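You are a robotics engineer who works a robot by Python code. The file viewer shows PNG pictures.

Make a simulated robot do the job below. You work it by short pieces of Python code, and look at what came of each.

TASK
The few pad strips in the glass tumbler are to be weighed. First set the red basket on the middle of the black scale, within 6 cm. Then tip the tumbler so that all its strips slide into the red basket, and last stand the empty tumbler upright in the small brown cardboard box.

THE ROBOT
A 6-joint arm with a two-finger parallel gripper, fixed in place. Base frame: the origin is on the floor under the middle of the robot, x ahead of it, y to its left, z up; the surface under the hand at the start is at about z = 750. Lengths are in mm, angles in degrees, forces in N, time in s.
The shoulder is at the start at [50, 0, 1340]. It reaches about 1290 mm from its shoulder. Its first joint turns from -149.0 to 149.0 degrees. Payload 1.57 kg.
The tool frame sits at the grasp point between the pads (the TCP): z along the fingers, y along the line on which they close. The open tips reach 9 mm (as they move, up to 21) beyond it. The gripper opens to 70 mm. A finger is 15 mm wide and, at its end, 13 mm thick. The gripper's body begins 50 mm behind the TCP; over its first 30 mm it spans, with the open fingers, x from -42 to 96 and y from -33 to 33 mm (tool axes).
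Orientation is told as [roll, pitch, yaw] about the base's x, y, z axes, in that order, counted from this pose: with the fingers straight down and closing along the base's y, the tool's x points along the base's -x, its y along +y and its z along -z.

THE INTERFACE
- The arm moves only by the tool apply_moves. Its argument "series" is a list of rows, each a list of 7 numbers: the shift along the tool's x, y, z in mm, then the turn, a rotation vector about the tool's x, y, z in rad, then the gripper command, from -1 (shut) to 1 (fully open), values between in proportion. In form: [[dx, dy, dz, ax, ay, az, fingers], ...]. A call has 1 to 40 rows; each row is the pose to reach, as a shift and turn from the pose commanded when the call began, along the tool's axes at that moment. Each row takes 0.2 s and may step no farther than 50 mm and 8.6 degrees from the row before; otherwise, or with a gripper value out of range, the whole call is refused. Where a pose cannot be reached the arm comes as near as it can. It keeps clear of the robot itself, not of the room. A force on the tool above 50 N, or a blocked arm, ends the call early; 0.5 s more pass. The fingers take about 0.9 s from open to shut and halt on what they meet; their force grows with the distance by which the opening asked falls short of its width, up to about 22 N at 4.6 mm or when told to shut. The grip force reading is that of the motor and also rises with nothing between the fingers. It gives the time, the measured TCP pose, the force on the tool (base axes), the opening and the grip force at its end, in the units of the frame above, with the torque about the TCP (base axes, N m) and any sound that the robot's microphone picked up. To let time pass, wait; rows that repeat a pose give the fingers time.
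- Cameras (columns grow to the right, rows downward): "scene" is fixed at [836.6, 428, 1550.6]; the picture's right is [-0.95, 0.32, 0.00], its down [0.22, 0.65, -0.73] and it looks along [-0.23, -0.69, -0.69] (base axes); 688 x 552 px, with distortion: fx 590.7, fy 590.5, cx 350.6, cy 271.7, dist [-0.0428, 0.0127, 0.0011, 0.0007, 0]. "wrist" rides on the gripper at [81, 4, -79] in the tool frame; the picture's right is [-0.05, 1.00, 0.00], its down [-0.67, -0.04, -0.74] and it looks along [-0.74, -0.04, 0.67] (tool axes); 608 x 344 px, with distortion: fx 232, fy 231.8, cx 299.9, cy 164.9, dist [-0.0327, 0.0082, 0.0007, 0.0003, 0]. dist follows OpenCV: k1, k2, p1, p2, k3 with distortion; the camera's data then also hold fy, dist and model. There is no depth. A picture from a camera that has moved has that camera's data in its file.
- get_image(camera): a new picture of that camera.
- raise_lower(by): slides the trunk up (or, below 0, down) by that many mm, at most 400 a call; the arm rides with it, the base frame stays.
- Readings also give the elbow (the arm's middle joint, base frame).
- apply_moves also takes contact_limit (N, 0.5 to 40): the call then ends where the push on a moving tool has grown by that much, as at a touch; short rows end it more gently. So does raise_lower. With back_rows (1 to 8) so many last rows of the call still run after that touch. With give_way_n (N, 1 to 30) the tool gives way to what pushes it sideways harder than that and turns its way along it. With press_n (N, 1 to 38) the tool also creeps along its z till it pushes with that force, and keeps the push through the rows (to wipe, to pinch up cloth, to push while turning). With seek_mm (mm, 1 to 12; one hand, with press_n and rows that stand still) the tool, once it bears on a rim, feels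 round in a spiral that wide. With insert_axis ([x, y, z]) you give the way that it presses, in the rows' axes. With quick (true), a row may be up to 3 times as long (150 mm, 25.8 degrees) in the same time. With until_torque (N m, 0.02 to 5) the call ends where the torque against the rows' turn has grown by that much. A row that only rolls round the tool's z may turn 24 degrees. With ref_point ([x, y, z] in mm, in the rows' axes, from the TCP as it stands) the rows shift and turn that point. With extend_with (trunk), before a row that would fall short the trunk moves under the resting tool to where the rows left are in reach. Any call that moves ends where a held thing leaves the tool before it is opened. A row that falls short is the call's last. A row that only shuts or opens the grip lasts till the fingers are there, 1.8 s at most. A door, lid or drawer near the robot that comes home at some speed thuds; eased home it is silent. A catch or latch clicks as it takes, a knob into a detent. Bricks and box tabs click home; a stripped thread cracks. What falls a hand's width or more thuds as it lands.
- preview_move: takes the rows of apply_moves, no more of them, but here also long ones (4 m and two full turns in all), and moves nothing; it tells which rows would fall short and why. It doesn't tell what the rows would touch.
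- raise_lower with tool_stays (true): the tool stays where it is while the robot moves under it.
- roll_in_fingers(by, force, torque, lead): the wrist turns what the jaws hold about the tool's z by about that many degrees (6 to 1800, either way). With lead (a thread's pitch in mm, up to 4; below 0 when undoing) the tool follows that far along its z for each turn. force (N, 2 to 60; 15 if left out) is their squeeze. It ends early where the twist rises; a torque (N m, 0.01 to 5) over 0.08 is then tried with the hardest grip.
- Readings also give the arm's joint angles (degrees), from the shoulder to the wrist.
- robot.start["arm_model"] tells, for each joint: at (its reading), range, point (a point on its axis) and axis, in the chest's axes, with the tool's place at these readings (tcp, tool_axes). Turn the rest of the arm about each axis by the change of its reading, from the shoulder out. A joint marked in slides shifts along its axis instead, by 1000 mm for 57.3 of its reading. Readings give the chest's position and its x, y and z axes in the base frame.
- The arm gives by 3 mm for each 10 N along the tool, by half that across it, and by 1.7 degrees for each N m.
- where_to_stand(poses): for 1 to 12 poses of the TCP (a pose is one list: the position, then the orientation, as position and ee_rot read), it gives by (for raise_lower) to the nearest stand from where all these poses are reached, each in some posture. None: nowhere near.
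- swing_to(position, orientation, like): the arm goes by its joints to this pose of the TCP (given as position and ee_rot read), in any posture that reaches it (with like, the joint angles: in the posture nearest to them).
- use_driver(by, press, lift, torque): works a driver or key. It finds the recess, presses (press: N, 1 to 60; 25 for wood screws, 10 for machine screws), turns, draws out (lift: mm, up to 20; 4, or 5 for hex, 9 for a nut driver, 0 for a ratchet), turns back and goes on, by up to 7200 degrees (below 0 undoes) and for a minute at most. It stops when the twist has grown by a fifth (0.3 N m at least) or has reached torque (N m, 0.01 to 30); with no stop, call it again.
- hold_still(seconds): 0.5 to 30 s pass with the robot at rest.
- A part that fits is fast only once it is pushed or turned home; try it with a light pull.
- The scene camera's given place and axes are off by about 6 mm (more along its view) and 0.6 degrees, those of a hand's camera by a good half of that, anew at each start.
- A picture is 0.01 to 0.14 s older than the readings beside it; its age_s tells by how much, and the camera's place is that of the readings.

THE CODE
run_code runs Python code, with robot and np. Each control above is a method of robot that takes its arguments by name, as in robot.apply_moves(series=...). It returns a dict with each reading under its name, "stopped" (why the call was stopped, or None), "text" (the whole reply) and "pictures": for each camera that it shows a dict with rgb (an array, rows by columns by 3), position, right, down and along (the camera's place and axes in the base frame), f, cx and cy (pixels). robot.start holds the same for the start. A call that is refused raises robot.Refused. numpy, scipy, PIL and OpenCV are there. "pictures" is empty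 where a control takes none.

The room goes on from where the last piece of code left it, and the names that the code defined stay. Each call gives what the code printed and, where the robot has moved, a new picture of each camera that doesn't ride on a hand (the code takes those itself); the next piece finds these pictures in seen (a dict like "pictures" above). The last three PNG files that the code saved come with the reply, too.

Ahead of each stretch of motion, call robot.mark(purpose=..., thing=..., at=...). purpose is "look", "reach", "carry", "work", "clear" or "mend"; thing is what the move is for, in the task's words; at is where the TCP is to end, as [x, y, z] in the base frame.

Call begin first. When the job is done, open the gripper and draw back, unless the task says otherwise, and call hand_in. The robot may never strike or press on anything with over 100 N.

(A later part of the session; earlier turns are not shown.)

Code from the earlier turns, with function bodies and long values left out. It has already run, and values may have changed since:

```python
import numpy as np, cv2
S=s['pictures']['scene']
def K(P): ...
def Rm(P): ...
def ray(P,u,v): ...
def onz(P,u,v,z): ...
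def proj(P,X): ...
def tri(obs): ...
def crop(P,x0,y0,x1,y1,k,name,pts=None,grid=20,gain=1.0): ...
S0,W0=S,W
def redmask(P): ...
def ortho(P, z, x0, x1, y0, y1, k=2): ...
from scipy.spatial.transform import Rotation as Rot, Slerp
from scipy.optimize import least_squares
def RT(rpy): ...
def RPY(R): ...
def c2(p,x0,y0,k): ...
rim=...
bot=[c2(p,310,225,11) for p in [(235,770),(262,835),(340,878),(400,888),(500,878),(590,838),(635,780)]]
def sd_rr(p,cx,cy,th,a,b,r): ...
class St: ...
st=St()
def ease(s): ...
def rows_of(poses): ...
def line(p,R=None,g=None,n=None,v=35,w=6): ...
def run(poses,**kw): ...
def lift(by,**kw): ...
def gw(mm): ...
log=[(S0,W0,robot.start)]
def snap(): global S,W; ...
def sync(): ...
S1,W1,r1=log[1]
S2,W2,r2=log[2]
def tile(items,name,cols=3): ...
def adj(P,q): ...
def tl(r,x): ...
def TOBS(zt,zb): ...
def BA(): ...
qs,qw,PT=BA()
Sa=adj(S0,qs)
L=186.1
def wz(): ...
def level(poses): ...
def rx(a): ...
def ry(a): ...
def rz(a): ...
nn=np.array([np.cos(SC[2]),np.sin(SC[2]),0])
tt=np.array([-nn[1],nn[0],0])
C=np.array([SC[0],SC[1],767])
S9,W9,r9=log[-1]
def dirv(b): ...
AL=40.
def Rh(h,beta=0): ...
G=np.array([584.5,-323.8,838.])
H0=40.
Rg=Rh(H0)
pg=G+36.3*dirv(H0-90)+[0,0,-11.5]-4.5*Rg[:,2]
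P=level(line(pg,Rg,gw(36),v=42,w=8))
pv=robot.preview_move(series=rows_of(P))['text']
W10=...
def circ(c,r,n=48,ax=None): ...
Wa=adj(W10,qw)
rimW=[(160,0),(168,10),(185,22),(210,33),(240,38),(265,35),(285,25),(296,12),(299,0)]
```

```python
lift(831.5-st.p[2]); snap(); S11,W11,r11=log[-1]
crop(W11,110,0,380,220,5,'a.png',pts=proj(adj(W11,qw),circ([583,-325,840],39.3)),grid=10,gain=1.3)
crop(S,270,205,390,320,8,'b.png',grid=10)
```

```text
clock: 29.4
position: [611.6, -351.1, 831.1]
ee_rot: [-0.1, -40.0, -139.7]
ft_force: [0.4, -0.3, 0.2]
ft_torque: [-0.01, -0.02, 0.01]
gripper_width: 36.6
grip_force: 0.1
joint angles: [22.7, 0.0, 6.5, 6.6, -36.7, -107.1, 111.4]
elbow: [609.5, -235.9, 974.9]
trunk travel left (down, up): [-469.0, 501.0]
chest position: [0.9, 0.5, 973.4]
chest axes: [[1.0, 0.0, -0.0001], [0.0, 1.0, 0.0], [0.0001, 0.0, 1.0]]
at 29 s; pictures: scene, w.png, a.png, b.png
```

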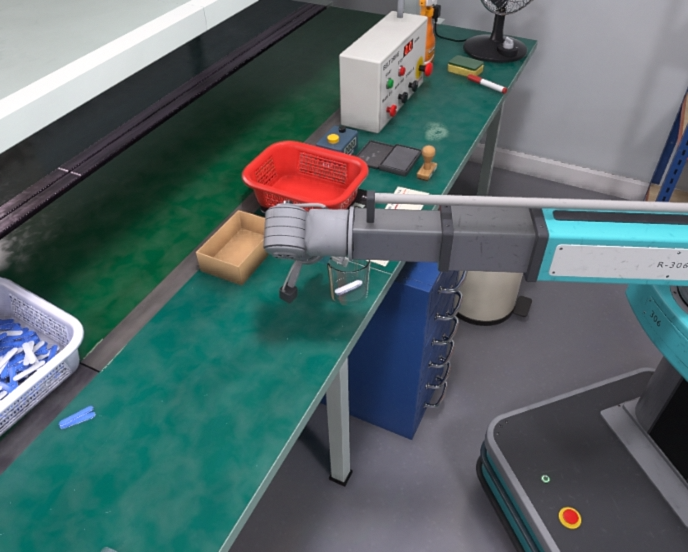

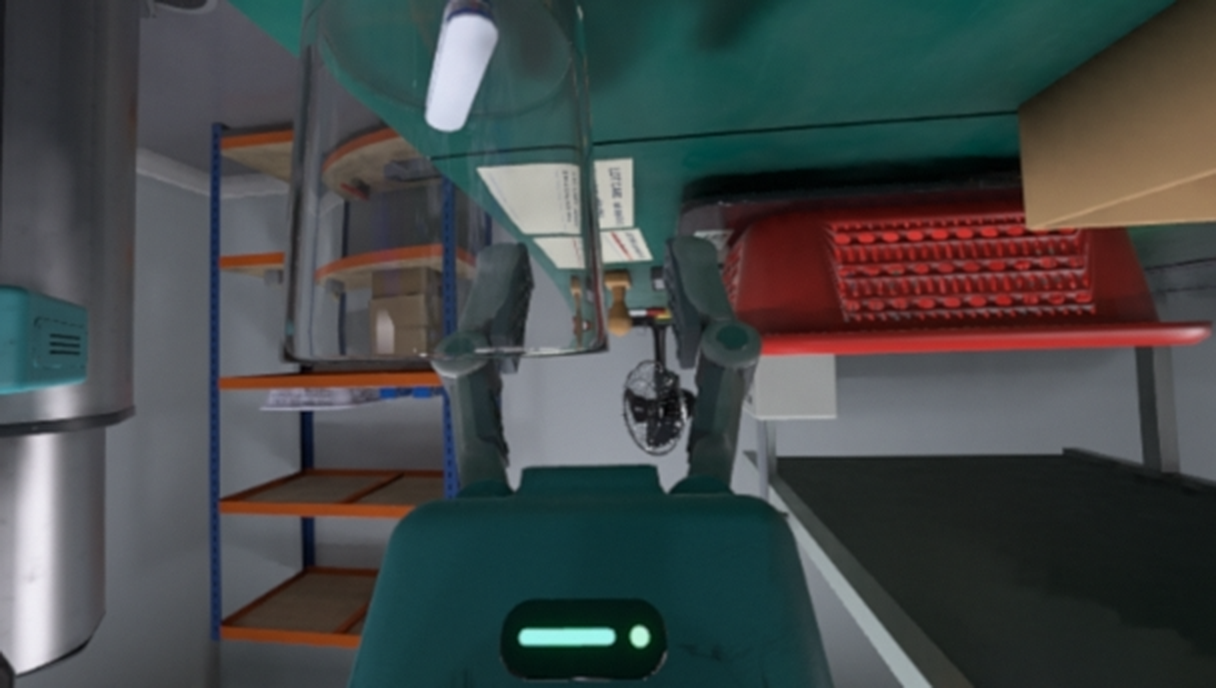

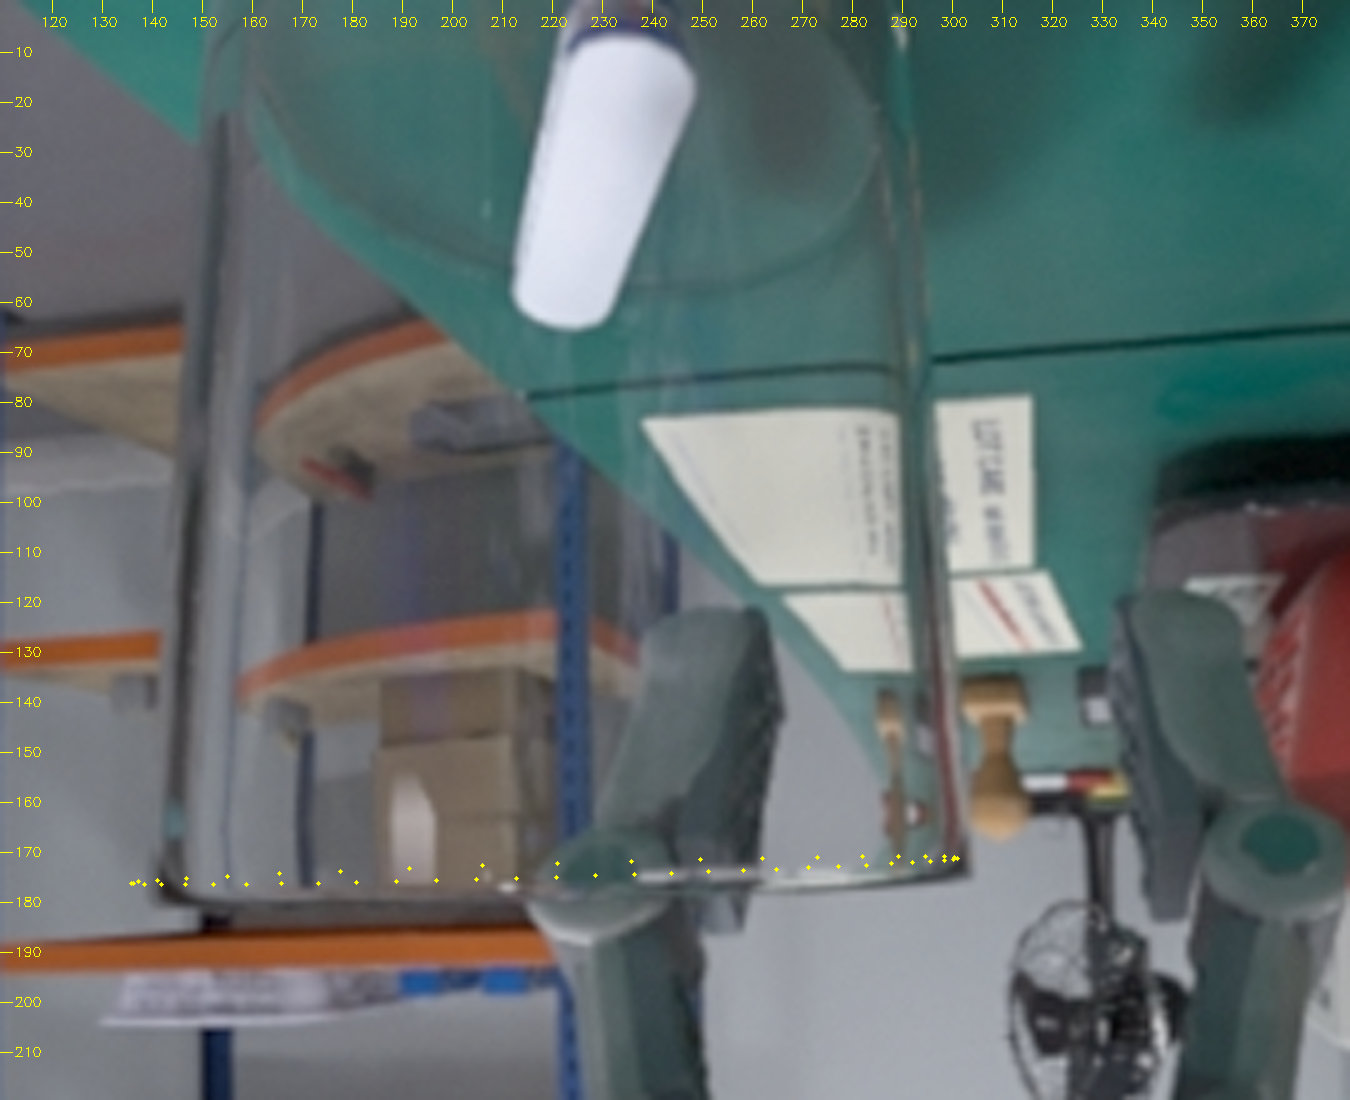

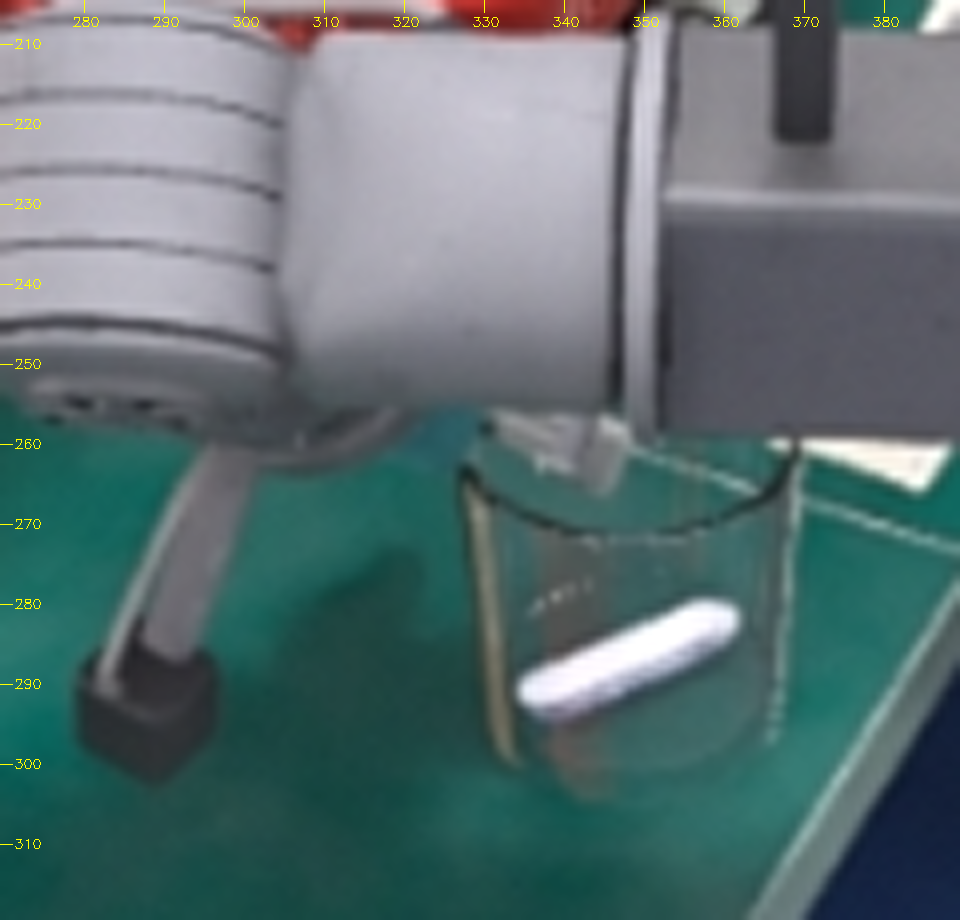

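```python
p=st.p-2.5*dirv(H0)
run([(p,st.R,gw(20)),(p,st.R,-1)]); snap(); S12,W12,r12=log[-1]
crop(W12,110,0,380,220,5,'a.png',grid=10,gain=1.3)
```

```text
clock: 30.4
position: [608.9, -351.3, 830.8]
ee_rot: [-0.3, -39.8, -139.6]
ft_force: [-0.1, -0.4, 1.7]
ft_torque: [0.09, 0.06, 0.0]
gripper_width: 6.2
grip_force: 21.6
joint angles: [22.9, 0.0, 6.5, 6.6, -36.6, -107.1, 111.1]
elbow: [608.8, -238.1, 972.9]
joints allow a turn about the tool's z of: [60.0, -280.0]
trunk travel left (down, up): [-469.0, 501.0]
chest position: [0.8, 0.5, 973.4]
chest axes: [[1.0, 0.0, 0.0001], [0.0, 1.0, 0.0], [-0.0001, 0.0, 1.0]]
at 30 s; pictures: scene, w.png, a.png
```

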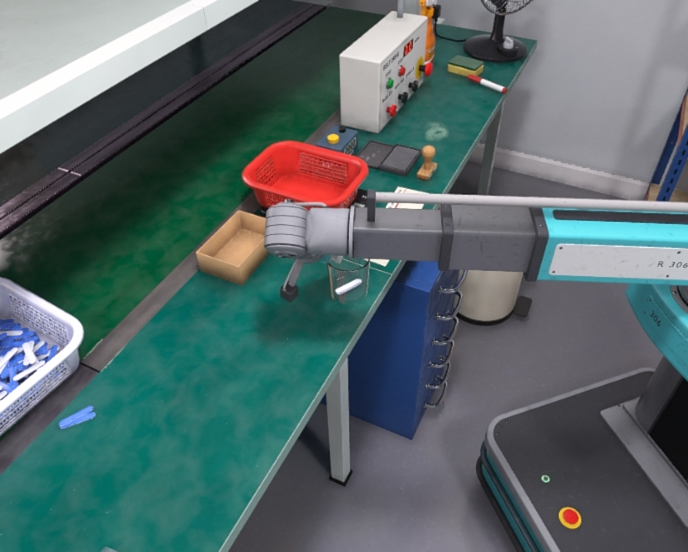

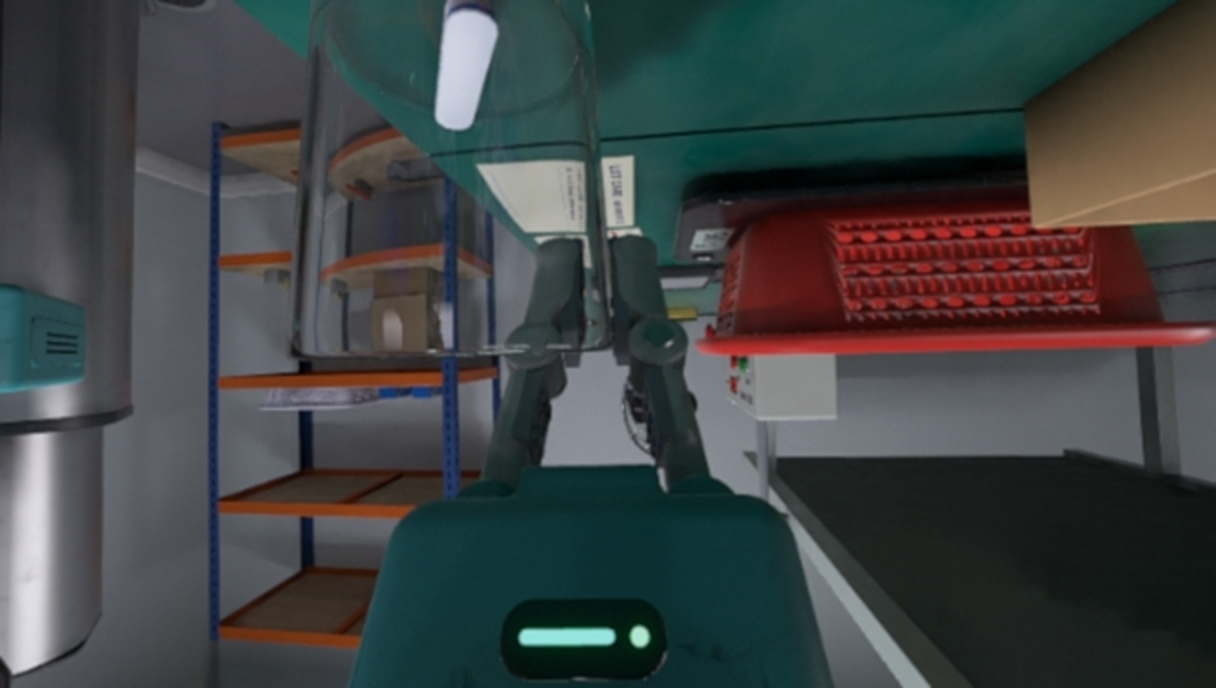

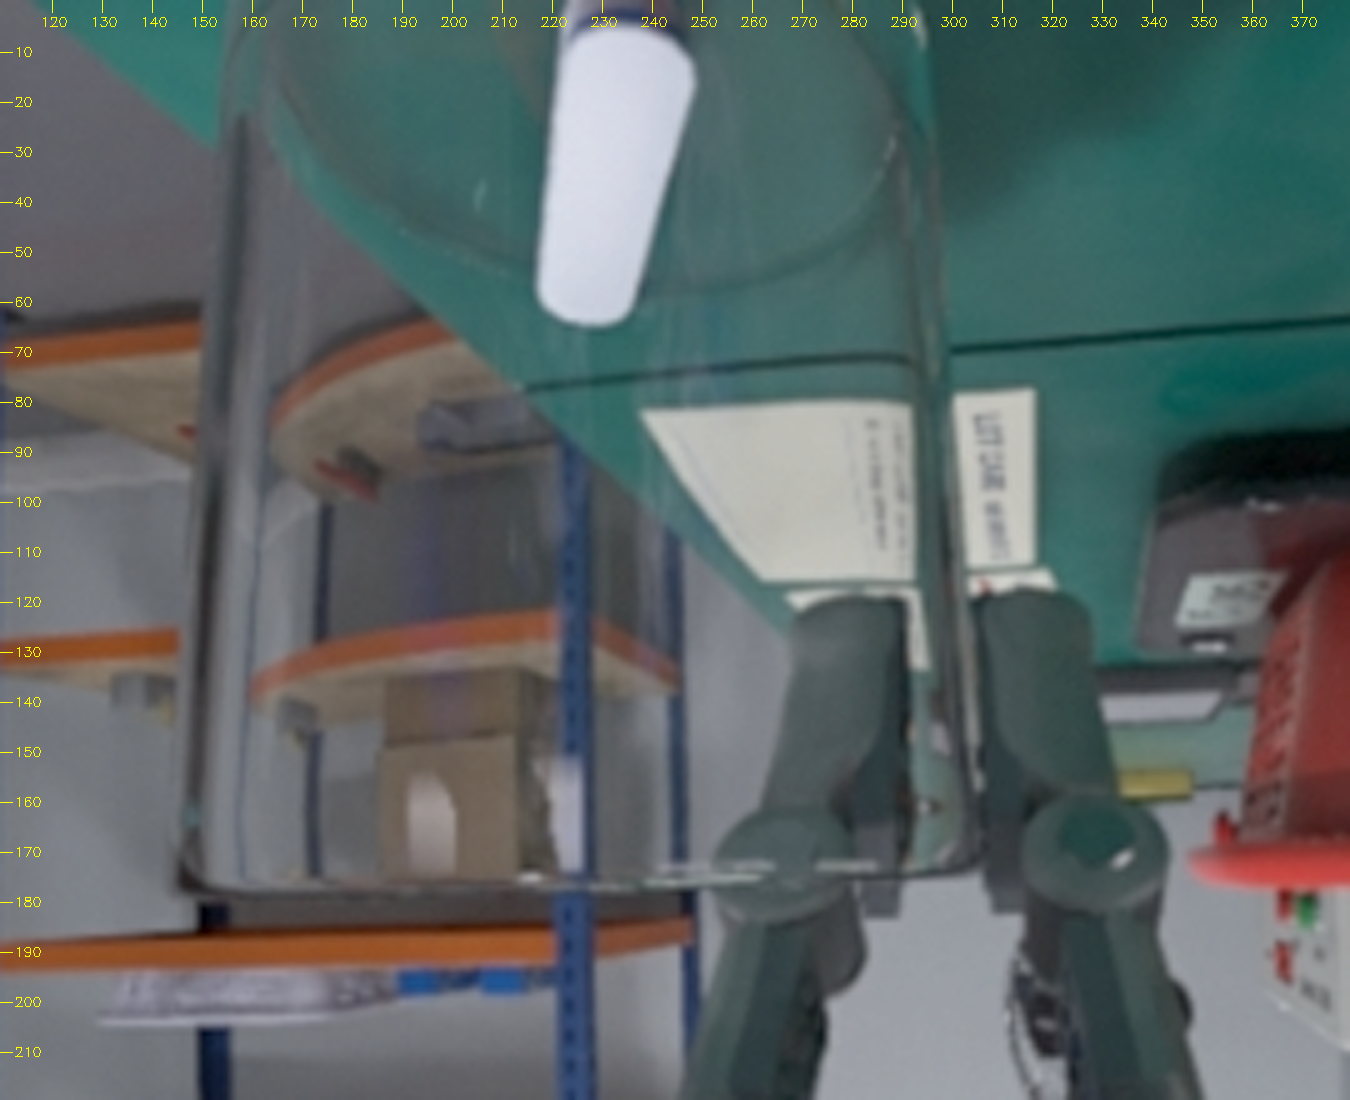

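```python
from scipy.spatial import cKDTree
BC=C+30*nn
def rr(a,b,r,n=160):
    t=np.linspace(0,2*np.pi,n,endpoint=False); pts=[]
    for sx,sy,a0 in ((1,1,0),(-1,1,90),(-1,-1,180),(1,-1,270)):
        for k in np.linspace(0,90,16): pts.append([sx*(a-r)+r*np.cos(np.radians(a0+k)),sy*(b-r)+r*np.sin(np.radians(a0+k))])
    for x in np.arange(-(a-r),a-r,4): pts+=[[x,b],[x,-b]]
    for y in np.arange(-(b-r),b-r,4): pts+=[[a,y],[-a,y]]
    return np.array(pts)
def NT(q,z,c=BC): return np.c_[c[0]+q[:,0]*nn[0]+q[:,1]*tt[0],c[1]+q[:,0]*nn[1]+q[:,1]*tt[1],np.full(len(q),z)]
def boxp(lo,hi,s=6):
    g=np.stack(np.meshgrid(*[np.linspace(l,h,max(2,int((h-l)/s)+1)) for l,h in zip(lo,hi)],indexing='ij'),-1).reshape(-1,3)
    return g[(np.isclose(g,lo)|np.isclose(g,hi)).any(1)]
def NTb(lo,hi): g=boxp(lo,hi); o=NT(g,0,C); o[:,2]=g[:,2]; return o
ob=[NT(rr(95+15*s,65+16*s,28+12*s),771+75*s) for s in np.linspace(0,1,20)]+[NT(rr(110+d,81+d,40+d),847) for d in (4,8,12,15)]+[NT(boxp([-90,-60,0],[90,60,1]),771)]
bx=boxp([23,130,748],[122,281,797],4); bx=bx[~((bx[:,2]>796)&(bx[:,0]>25)&(bx[:,0]<120)&(bx[:,1]>132)&(bx[:,1]<279))]; o=NT(bx,0,C); o[:,2]=bx[:,2]
ob+=[o,NTb([35,-270,748],[105,-175,815]),NTb([-200,-280,748],[-150,-210,830]),NTb([15,-600,748],[128,-355,945])]
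tree=cKDTree(np.vstack(ob))
U=ry(-AL).T   # upright frame (x heading, y, z down) -> tool
rimc=U@np.array([-4,-35.8,-10.3]); gax=U@np.array([0,0,1.]); lipT=U@np.array([-4+39,-35.8,-10.3])
glass=np.vstack([circ([-4,-35.8,-10.3+92*s],39.3-3.3*s) for s in np.linspace(0,1,12)])@U.T
hand=np.vstack([boxp([-9,-24,-50],[9,24,21]),boxp([-22,-33,-95],[22,33,-50]),boxp([-46,-30,-110],[-20,30,-55]),boxp([66,-16,-105],[106,24,-58])]+[circ([0,0,z],44,24) for z in np.arange(-88,-230,-10)])
def clear(p,R):
    w=p-L*R[:,2]; d=w-[50,0,w[2]]; r=np.linalg.norm(d); d/=r; s=np.array([-d[1],d[0],0])
    arm=np.array([w-d*k+s*y*(1 if k<250 else 1.4)+[0,0,-45 if k<250 else -65] for k in range(0,500,15) for y in (-42,-20,0,20,42)])
    return [round(float(tree.query(X)[0].min())) for X in (p+glass@R.T,p+hand@R.T,arm)]
def wristj(p,R):
    w=p-L*R[:,2]; d=w-[50,0,w[2]]; r=np.linalg.norm(d); d/=r; s=np.array([-d[1],d[0],0]); z=R[:,2]
    j6=-np.degrees(np.arccos(z@d)); j5=np.degrees(np.arctan2(z@s,-z[2]))
    s5=Rot.from_rotvec(d*np.radians(j5)).apply(s); j7=np.degrees(np.arctan2(np.cross(s5,R[:,1])@z,s5@R[:,1]))
    return [round(float(v)) for v in (r,j5,j6,j7)]
print(wristj(st.p,st.R))
def lippose(lipxy,h,b,w):
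    R=Rh(h,b); p=np.r_[lipxy[:2],0]-R@lipT; p[2]=w+L*R[2,2]; return p,R
for HP in (-20,):
  for off in (-12,-5,5):
    for w in (955,965):
      print(HP,off,w,[(b,clear(*lippose(BC+off*dirv(HP),HP,b,w))) for b in (92,100,110,120,135)])
for b in (60,92,100,110,120,130,140,150):
    p,R=lippose(BC,-20,b,955); print(b,wristj(p,R),(p+R@lipT)[2])
robot.mark(purpose='carry',thing='glass tumbler',at=list(map(float,lippose(BC-10*dirv(-20),-20,92,960)[0])))
lift(150); snap(); S13,W13,r13=log[-1]
```

```text
[705, -37, -107, 111]
-20 -12 955 [(92, [11, 1, 63]), (100, [17, 3, 63]), (110, [40, 20, 63]), (120, [64, 40, 63]), (135, [102, 67, 63])]
-20 -12 965 [(92, [13, 2, 73]), (100, [21, 13, 73]), (110, [49, 30, 73]), (120, [71, 50, 73]), (135, [111, 77, 73])]
-20 -5 955 [(92, [9, 1, 63]), (100, [12, 3, 63]), (110, [38, 20, 63]), (120, [62, 41, 63]), (135, [101, 66, 63])]
-20 -5 965 [(92, [10, 2, 73]), (100, [15, 13, 73]), (110, [47, 30, 73]), (120, [69, 51, 73]), (135, [110, 76, 73])]
-20 5 955 [(92, [3, 1, 63]), (100, [3, 4, 63]), (110, [34, 21, 63]), (120, [59, 42, 63]), (135, [99, 65, 63])]
-20 5 965 [(92, [4, 2, 73]), (100, [7, 13, 73]), (110, [43, 31, 73]), (120, [66, 51, 73]), (135, [108, 75, 73])]
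60 [770, 12, -74, 144] 815.5840924041978
92 [719, 38, -51, 129] 875.0446135715276
100 [712, 47, -47, 123] 894.6296951254579
110 [705, 59, -42, 114] 920.7164855783454
120 [702, 74, -39, 102] 947.8449632686396
130 [703, 90, -38, 90] 975.1908431293929
140 [708, 106, -39, 77] 1001.9232344387191
150 [716, 121, -42, 66] 1027.2298870139273
clock: 32.4
position: [608.8, -351.7, 982.0]
ee_rot: [0.1, -39.8, -140.0]
ft_force: [0.4, 0.1, -2.1]
ft_torque: [-0.06, -0.09, 0.0]
gripper_width: 6.0
grip_force: 21.7
joint angles: [22.9, 0.0, 6.4, 6.5, -36.6, -106.9, 111.4]
elbow: [607.8, -236.3, 1124.7]
trunk travel left (down, up): [-619.0, 351.0]
chest position: [-0.2, 0.4, 1125.7]
chest axes: [[1.0, 0.0, -0.0001], [0.0, 1.0, 0.0], [0.0001, 0.0, 1.0]]
at 32 s; pictures: scene, w.png
```

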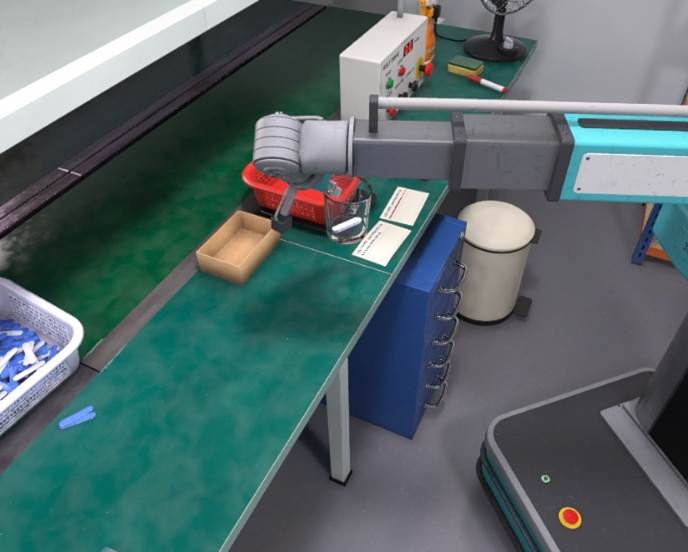

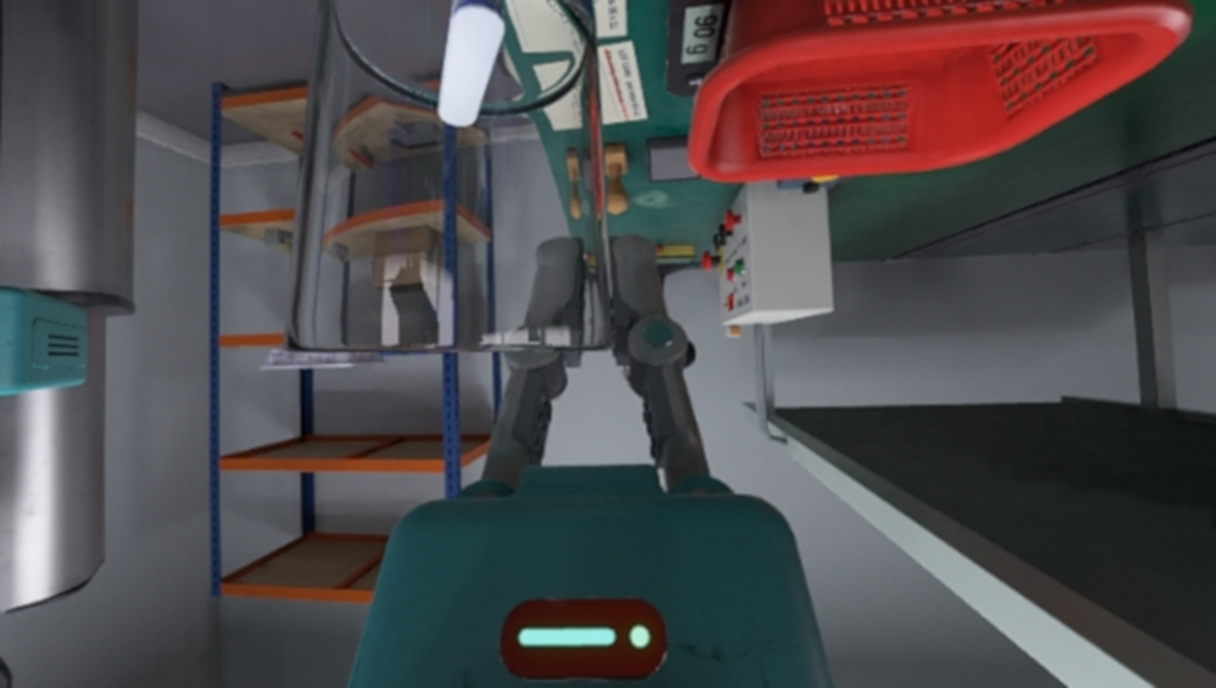

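```python
lipT=U@np.array([-4-39,-35.8,-10.3])
for HP in (-20,):
  for off in (-12,-5,5):
    for w in (965,975,985):
      print(HP,off,w,[(b,clear(*lippose(BC+off*dirv(HP),HP,b,w))) for b in (92,100,110,120,135)])
for b in (60,92,100,110,120,130,140,150):
    p,R=lippose(BC,-20,b,975); print(b,wristj(p,R),(p+R@lipT)[2])
HP=-20.; LP=BC-8*dirv(HP); w=wz(); print(w)
l0=st.p+st.R@lipT; N=26; P=[]
for i in range(1,N+1):
    s=ease(min(1,i/17)); b=92*ease(max(0,(i-3)/(N-3)))
    p,R=lippose(l0+(LP-l0)*s,H0+(HP-H0)*s,b,w); P.append((p,R,-1)); print(i,round(b),p,clear(p,R),wristj(p,R))
print(robot.preview_move(series=rows_of(P))['text'])
print(max(np.degrees(Rot.from_matrix(a[1].T@b[1]).magnitude()) for a,b in zip(P,P[1:])))
```

```text
-20 -12 965 [(92, [15, 1, 73]), (100, [27, 13, 74]), (110, [52, 30, 79]), (120, [73, 50, 86]), (135, [115, 79, 93])]
-20 -12 975 [(92, [17, 11, 83]), (100, [33, 23, 83]), (110, [58, 40, 88]), (120, [80, 60, 94]), (135, [124, 89, 101])]
-20 -12 985 [(92, [20, 21, 93]), (100, [40, 33, 93]), (110, [64, 50, 97]), (120, [88, 70, 103]), (135, [134, 99, 109])]
-20 -5 965 [(92, [12, 1, 73]), (100, [25, 13, 73]), (110, [54, 30, 76]), (120, [74, 50, 82]), (135, [117, 79, 89])]
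-20 -5 975 [(92, [14, 11, 83]), (100, [30, 23, 83]), (110, [60, 40, 86]), (120, [82, 60, 91]), (135, [126, 89, 97])]
-20 -5 985 [(92, [17, 21, 93]), (100, [36, 33, 93]), (110, [67, 50, 96]), (120, [90, 70, 100]), (135, [135, 99, 106])]
-20 5 965 [(92, [7, 2, 73]), (100, [18, 13, 73]), (110, [53, 30, 74]), (120, [77, 50, 78]), (135, [119, 79, 83])]
-20 5 975 [(92, [9, 11, 83]), (100, [23, 23, 83]), (110, [61, 40, 84]), (120, [85, 60, 88]), (135, [127, 89, 92])]
-20 5 985 [(92, [11, 21, 93]), (100, [30, 33, 93]), (110, [69, 50, 94]), (120, [92, 70, 97]), (135, [136, 99, 101])]
60 [803, 11, -73, 146] 768.0341109090116
92 [717, 38, -51, 129] 817.0921290640381
100 [701, 47, -47, 122] 837.8146903905057
110 [684, 60, -43, 113] 867.4204611570447
120 [672, 75, -41, 102] 900.2949817734534
130 [664, 90, -41, 90] 935.4393765661126
140 [661, 105, -42, 79] 971.785800883169
150 [663, 119, -45, 68] 1008.2298870139272
1124.0608708644418
1 0 [ 608.34 -354.55  981.5 ] [130, 162, 304] [708, -37, -107, 112]
2 0 [ 608.88 -363.62  981.5 ] [123, 155, 298] [715, -36, -108, 112]
3 0 [ 609.64 -377.78  981.5 ] [111, 146, 289] [727, -36, -109, 114]
4 1 [ 610.52 -396.18  980.45] [97, 135, 278] [741, -35, -109, 115]
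5 2 [ 611.43 -418.01  977.48] [80, 122, 265] [757, -33, -110, 118]
6 4 [ 612.19 -442.49  972.96] [61, 110, 253] [774, -30, -110, 121]
7 7 [ 612.6  -468.86  967.32] [43, 99, 242] [791, -27, -110, 124]
8 11 [ 612.51 -496.3   961.05] [28, 91, 235] [806, -23, -108, 127]
9 16 [ 611.78 -523.99  954.7 ] [18, 85, 232] [820, -18, -107, 131]
10 20 [ 610.37 -551.05  948.77] [11, 79, 232] [830, -14, -104, 135]
11 26 [ 608.26 -576.63  943.77] [7, 76, 232] [837, -10, -101, 138]
12 31 [ 605.55 -599.92  940.13] [6, 78, 232] [840, -5, -97, 141]
13 37 [ 602.37 -620.13  938.21] [10, 83, 232] [838, -2, -92, 144]
14 43 [ 598.91 -636.57  938.22] [17, 90, 232] [833, 2, -88, 145]
15 49 [ 595.36 -648.63  940.25] [26, 85, 232] [823, 5, -82, 146]
16 55 [ 591.9  -655.77  944.26] [36, 85, 232] [810, 8, -77, 146]
17 61 [ 588.69 -657.51  950.05] [46, 89, 232] [794, 12, -73, 145]
18 66 [ 585.59 -656.38  957.3 ] [55, 95, 232] [777, 15, -68, 143]
19 72 [ 582.44 -655.23  965.59] [66, 103, 232] [762, 19, -64, 141]
20 76 [ 579.37 -654.11  974.43] [78, 112, 232] [749, 23, -61, 139]
21 81 [ 576.5  -653.07  983.28] [91, 120, 232] [737, 27, -58, 136]
22 85 [ 573.94 -652.14  991.6 ] [104, 129, 232] [728, 30, -56, 134]
23 88 [ 571.8  -651.36  998.84] [114, 136, 232] [721, 33, -54, 132]
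24 90 [ 570.17 -650.76 1004.52] [123, 142, 232] [715, 36, -52, 130]
25 91 [ 569.13 -650.39 1008.19] [129, 146, 232] [712, 37, -52, 129]
26 92 [ 568.77 -650.26 1009.49] [131, 147, 232] [711, 38, -51, 129]
every row is in reach
7.260015944254726
at 32 s; pictures: scene
```

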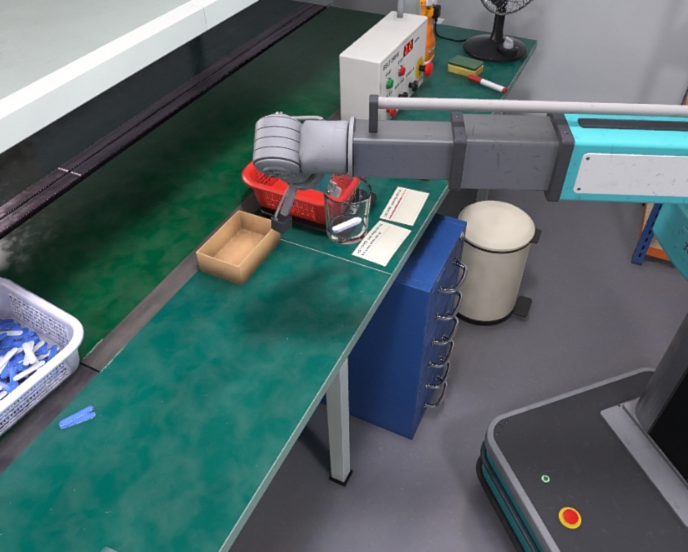

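```python
cenT=rimc+46*gax
def cpose(cxy,h,b,w):
    R=Rh(h,b); p=np.r_[cxy[:2],0]-R@cenT; p[2]=w+L*R[2,2]; return p,R
B1=94
pe,Re=lippose(LP,HP,B1,w); ce=pe+Re@cenT; c0=st.p+st.R@cenT
N=28; P=[]
for i in range(1,N+1):
    s=ease(min(1,i/15)); u=ease(max(0,(i-7)/(N-7))); b=B1*u
    p,R=cpose(c0+(BC-c0)*s+(ce-BC)*u**2,H0+(HP-H0)*ease(i/N),b,w); P.append((p,R,-1)); print(i,round(b),p,clear(p,R),wristj(p,R))
print(robot.preview_move(series=rows_of(P))['text'])
print(max(np.degrees(Rot.from_matrix(a[1].T@b[1]).magnitude()) for a,b in zip(P,P[1:])),max(np.linalg.norm(a[0]-b[0]) for a,b in zip(P,P[1:])))
```

```text
1 0 [ 608.01 -355.15  981.5 ] [129, 161, 304] [707, -37, -107, 111]
2 0 [ 607.66 -365.83  981.5 ] [120, 154, 298] [712, -37, -107, 111]
3 0 [ 607.1  -382.36  981.5 ] [106, 144, 288] [721, -37, -107, 111]
4 0 [ 606.34 -403.67  981.5 ] [88, 132, 277] [732, -37, -107, 111]
5 0 [ 605.38 -428.7   981.5 ] [71, 122, 265] [746, -37, -106, 111]
6 0 [ 604.24 -456.41  981.5 ] [57, 115, 254] [763, -37, -106, 111]
7 0 [ 602.93 -485.72  981.5 ] [53, 113, 245] [781, -37, -107, 111]
8 1 [ 601.13 -515.77  980.22] [51, 111, 237] [801, -36, -107, 111]
9 2 [ 598.53 -545.6   976.62] [47, 109, 233] [819, -34, -106, 112]
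10 5 [ 595.23 -574.03  971.23] [44, 109, 232] [836, -32, -105, 113]
11 9 [ 591.33 -599.89  964.66] [41, 110, 230] [850, -28, -104, 115]
12 13 [ 587.   -622.04  957.59] [40, 111, 227] [860, -24, -103, 117]
13 19 [ 582.42 -639.33  950.75] [42, 97, 226] [864, -19, -101, 119]
14 24 [ 577.82 -650.64  944.84] [43, 86, 226] [863, -13, -98, 121]
15 31 [ 573.41 -654.9   940.5 ] [43, 79, 229] [855, -8, -95, 123]
16 37 [ 569.4  -655.09  938.22] [42, 75, 232] [842, -2, -92, 125]
17 44 [ 565.97 -654.93  938.34] [42, 74, 232] [827, 3, -88, 127]
18 50 [ 563.28 -654.47  940.99] [45, 76, 232] [810, 8, -84, 128]
19 57 [ 561.42 -653.8   946.1 ] [50, 80, 232] [794, 13, -79, 129]
20 63 [ 560.44 -653.02  953.36] [57, 87, 232] [777, 18, -74, 130]
21 70 [ 560.28 -652.22  962.3 ] [68, 96, 232] [761, 22, -70, 130]
22 75 [ 560.83 -651.48  972.3 ] [80, 107, 232] [747, 26, -65, 130]
23 81 [ 561.92 -650.86  982.66] [94, 118, 232] [735, 30, -61, 130]
24 85 [ 563.32 -650.38  992.62] [109, 128, 232] [725, 33, -58, 129]
25 89 [ 564.8  -650.06 1001.46] [121, 138, 232] [717, 36, -55, 128]
26 92 [ 566.11 -649.86 1008.48] [130, 146, 232] [711, 38, -52, 128]
27 93 [ 567.02 -649.77 1013.05] [136, 150, 232] [708, 40, -51, 127]
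28 94 [ 567.35 -649.74 1014.67] [139, 152, 232] [707, 40, -50, 127]
every row is in reach
7.353600510645919 30.153484444235087
at 32 s; pictures: scene
```

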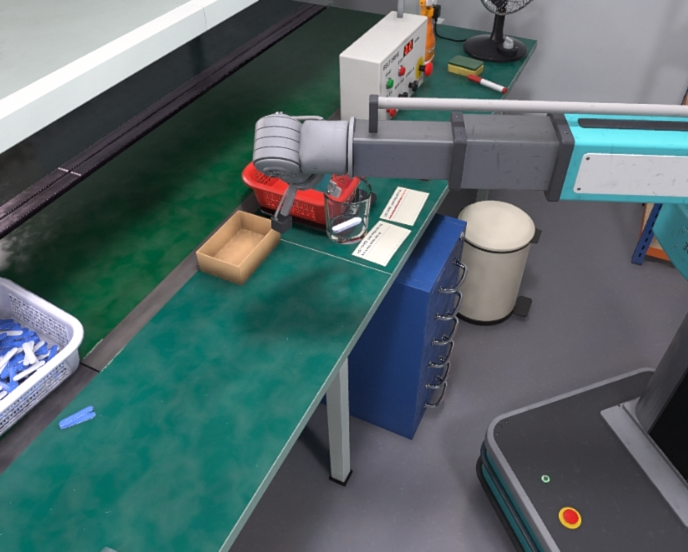

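```python
def nzline(P,u,v):
    d=ray(P,u,v); o=np.array(P['position']); return np.array([(o-C)@nn,o[2]]),np.array([d@nn,d[2]])
def nzx(obs):
    A=np.zeros((2,2));b=np.zeros(2)
    for o in obs:
        p,d=nzline(*o); d=d/np.linalg.norm(d); M=np.eye(2)-np.outer(d,d); A+=M; b+=M@p
    return np.linalg.solve(A,b)
print('lower front edge',nzx([(Sa,0,153),(Sa,230,18),(adj(W10,qw),507,343),(adj(W13,qw),516,343)]))
print('upper front edge',nzx([(Sa,0,120),(Sa,190,0),(adj(W1,qw),0,285),(adj(W1,qw),607,321)]))
print(max((p-L*R[:,2]-C)@nn for p,R,g in P),w)
crop(W13,350,150,608,344,4,'a.png',gain=1.3); crop(S0,0,0,260,180,4,'b.png')
```

```text
lower front edge [  97.49 1191.13]
upper front edge [ 273.44 1148.05]
83.38540838517103 1124.0608708644418
at 32 s; pictures: a.png, b.png
```

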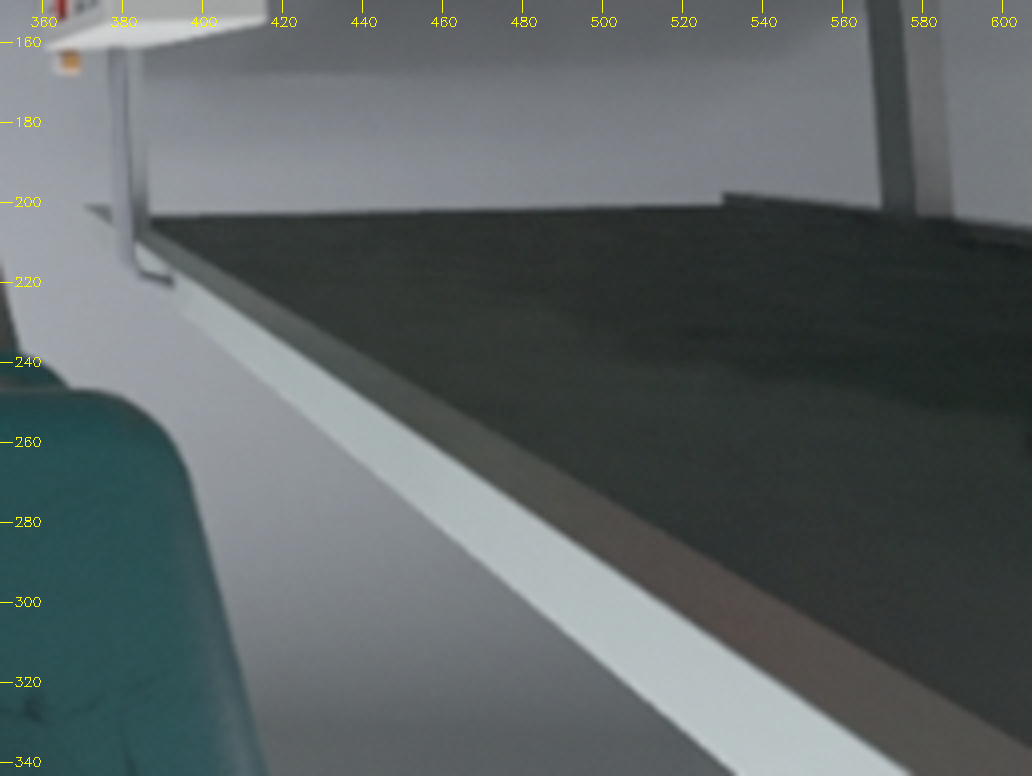

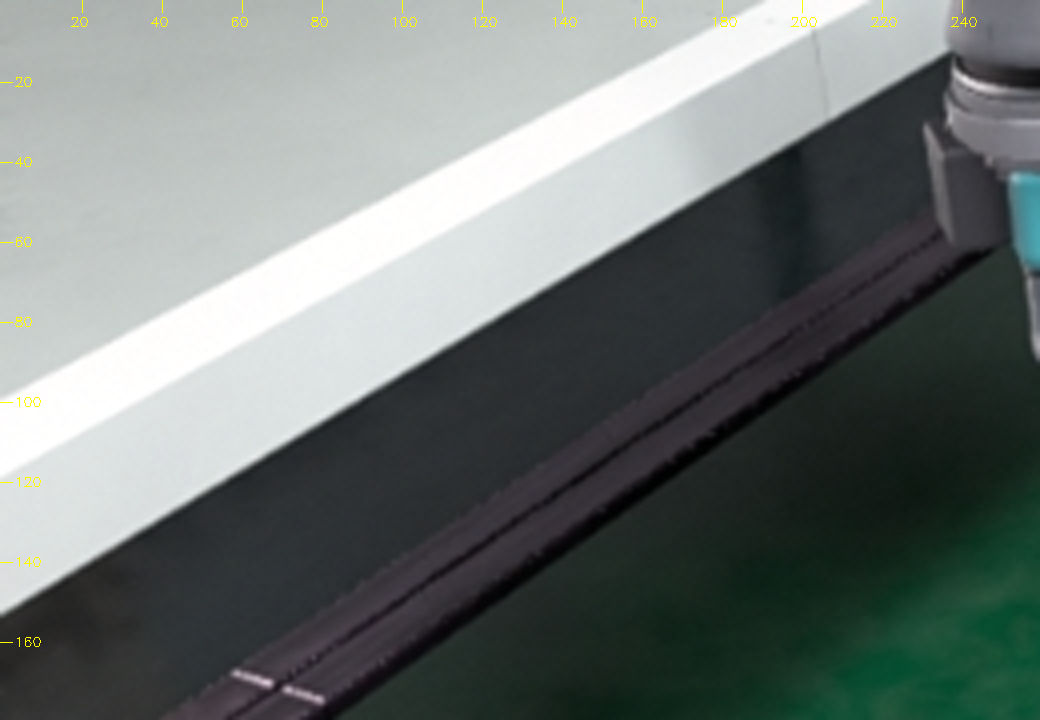

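```python
Wq=adj(W13,qw)
print('lower front edge',nzx([(Sa,0,153),(Sa,230,16),(Wq,577,343),(Wq,480,277)]), nzx([(adj(W1,qw),0,285),(adj(W1,qw),607,321),(Wq,577,343)]))
print('upper front edge',nzx([(Sa,0,119),(Sa,216,0),(Wq,534,343)]))
for r_,S_ in ((r2,S2),(r9,S9)):
    wc=tl(r_,(0,0,-L)); print(proj(Sa,wc),np.linalg.norm(wc-Sa['position']),(wc-C)@nn,wc[2])
def ball(r_,rad):
    wc=tl(r_,(0,0,-L)); d=wc-Sa['position']; d/=np.linalg.norm(d); a=np.cross(d,[0,0,1]); a/=np.linalg.norm(a); b=np.cross(d,a)
    return proj(Sa,[wc+rad*(np.cos(t)*a+np.sin(t)*b) for t in np.linspace(0,6.28,30)])
tile([(S2,245,240,60,5,ball(r2,40)),(S9,345,60,60,5,ball(r9,40)),(S13,300,160,60,5,ball(r13,40)),(S1,200,60,60,5,ball(r1,40))],'a.png',2)
```

```text
lower front edge [ 122.99 1177.79] [ 122.55 1177.24]
upper front edge [ 122.59 1215.04]
[[225.91 222.89]] 828.1874516496947 -97.58429166918143 1049.9988662151147
[[328.11  42.14]] 1284.1484931703255 31.000217622242868 1074.3576036617217
at 32 s; pictures: a.png
```

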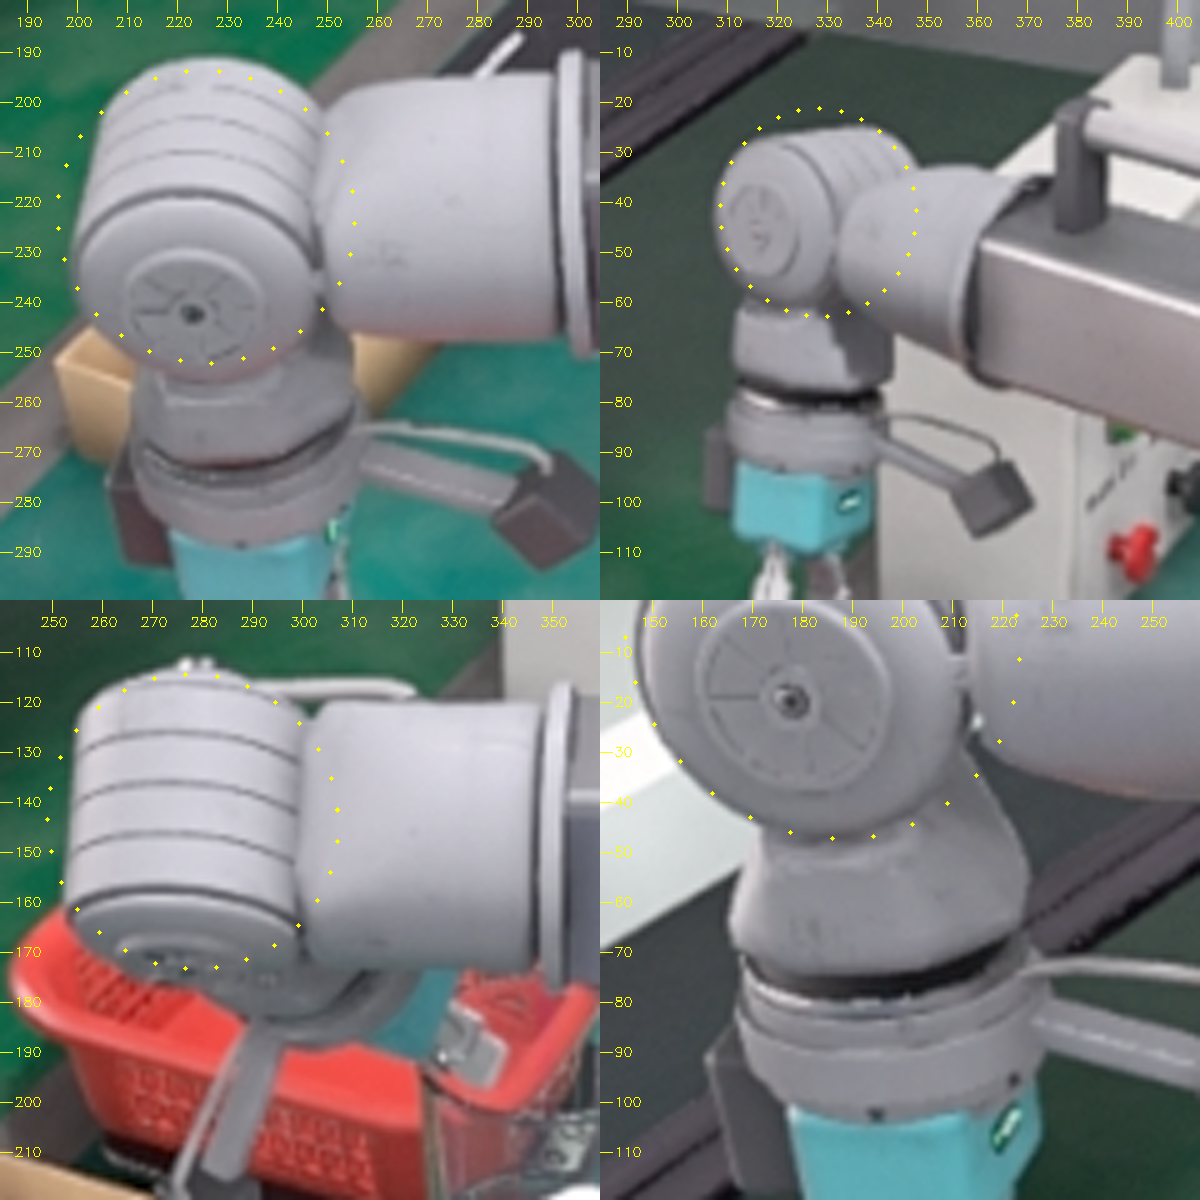

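```python
def shelf(p,R):
    wc=p-L*R[:,2]; return round(float(np.hypot(max(0,123-(wc-C)@nn),max(0,1177-wc[2]))-43))
M=BC-25*nn; N=28; P=[]
for i in range(1,N+1):
    s=ease(min(1,i/15)); u=ease(max(0,(i-7)/(N-7))); b=B1*u
    p,R=cpose(c0+(M-c0)*s+(ce-M)*u**1.5,H0+(HP-H0)*ease(i/N),b,w); P.append((p,R,-1))
cl=np.min([clear(p,R)+[shelf(p,R)] for p,R,g in P],0); pv=robot.preview_move(series=rows_of(P))['text']; print(cl,pv)
if cl.min()>25 and pv.startswith('every'):
    run(P); snap(); S14,W14,r14=log[-1]; crop(S,220,60,400,250,6,'a.png')
```

```text
[ 40  74 232  37] every row is in reach
clock: 38.4
position: [567.5, -651.0, 1013.5]
ee_rot: [0.1, 53.7, 160.1]
ft_force: [0.5, 1.1, -1.9]
ft_torque: [-0.04, 0.17, -0.01]
gripper_width: 6.0
grip_force: 21.7
joint angles: [57.8, 0.0, 6.5, 6.6, 39.8, -50.4, 127.3]
elbow: [374.3, -517.7, 1125.1]
joints allow a turn about the tool's z of: [40.0, -300.0]
trunk travel left (down, up): [-619.0, 351.0]
chest position: [0.3, 0.7, 1124.2]
chest axes: [[1.0, 0.0, -0.0002], [0.0, 1.0, 0.0001], [0.0002, -0.0001, 1.0]]
at 38 s; pictures: scene, w.png, a.png
```

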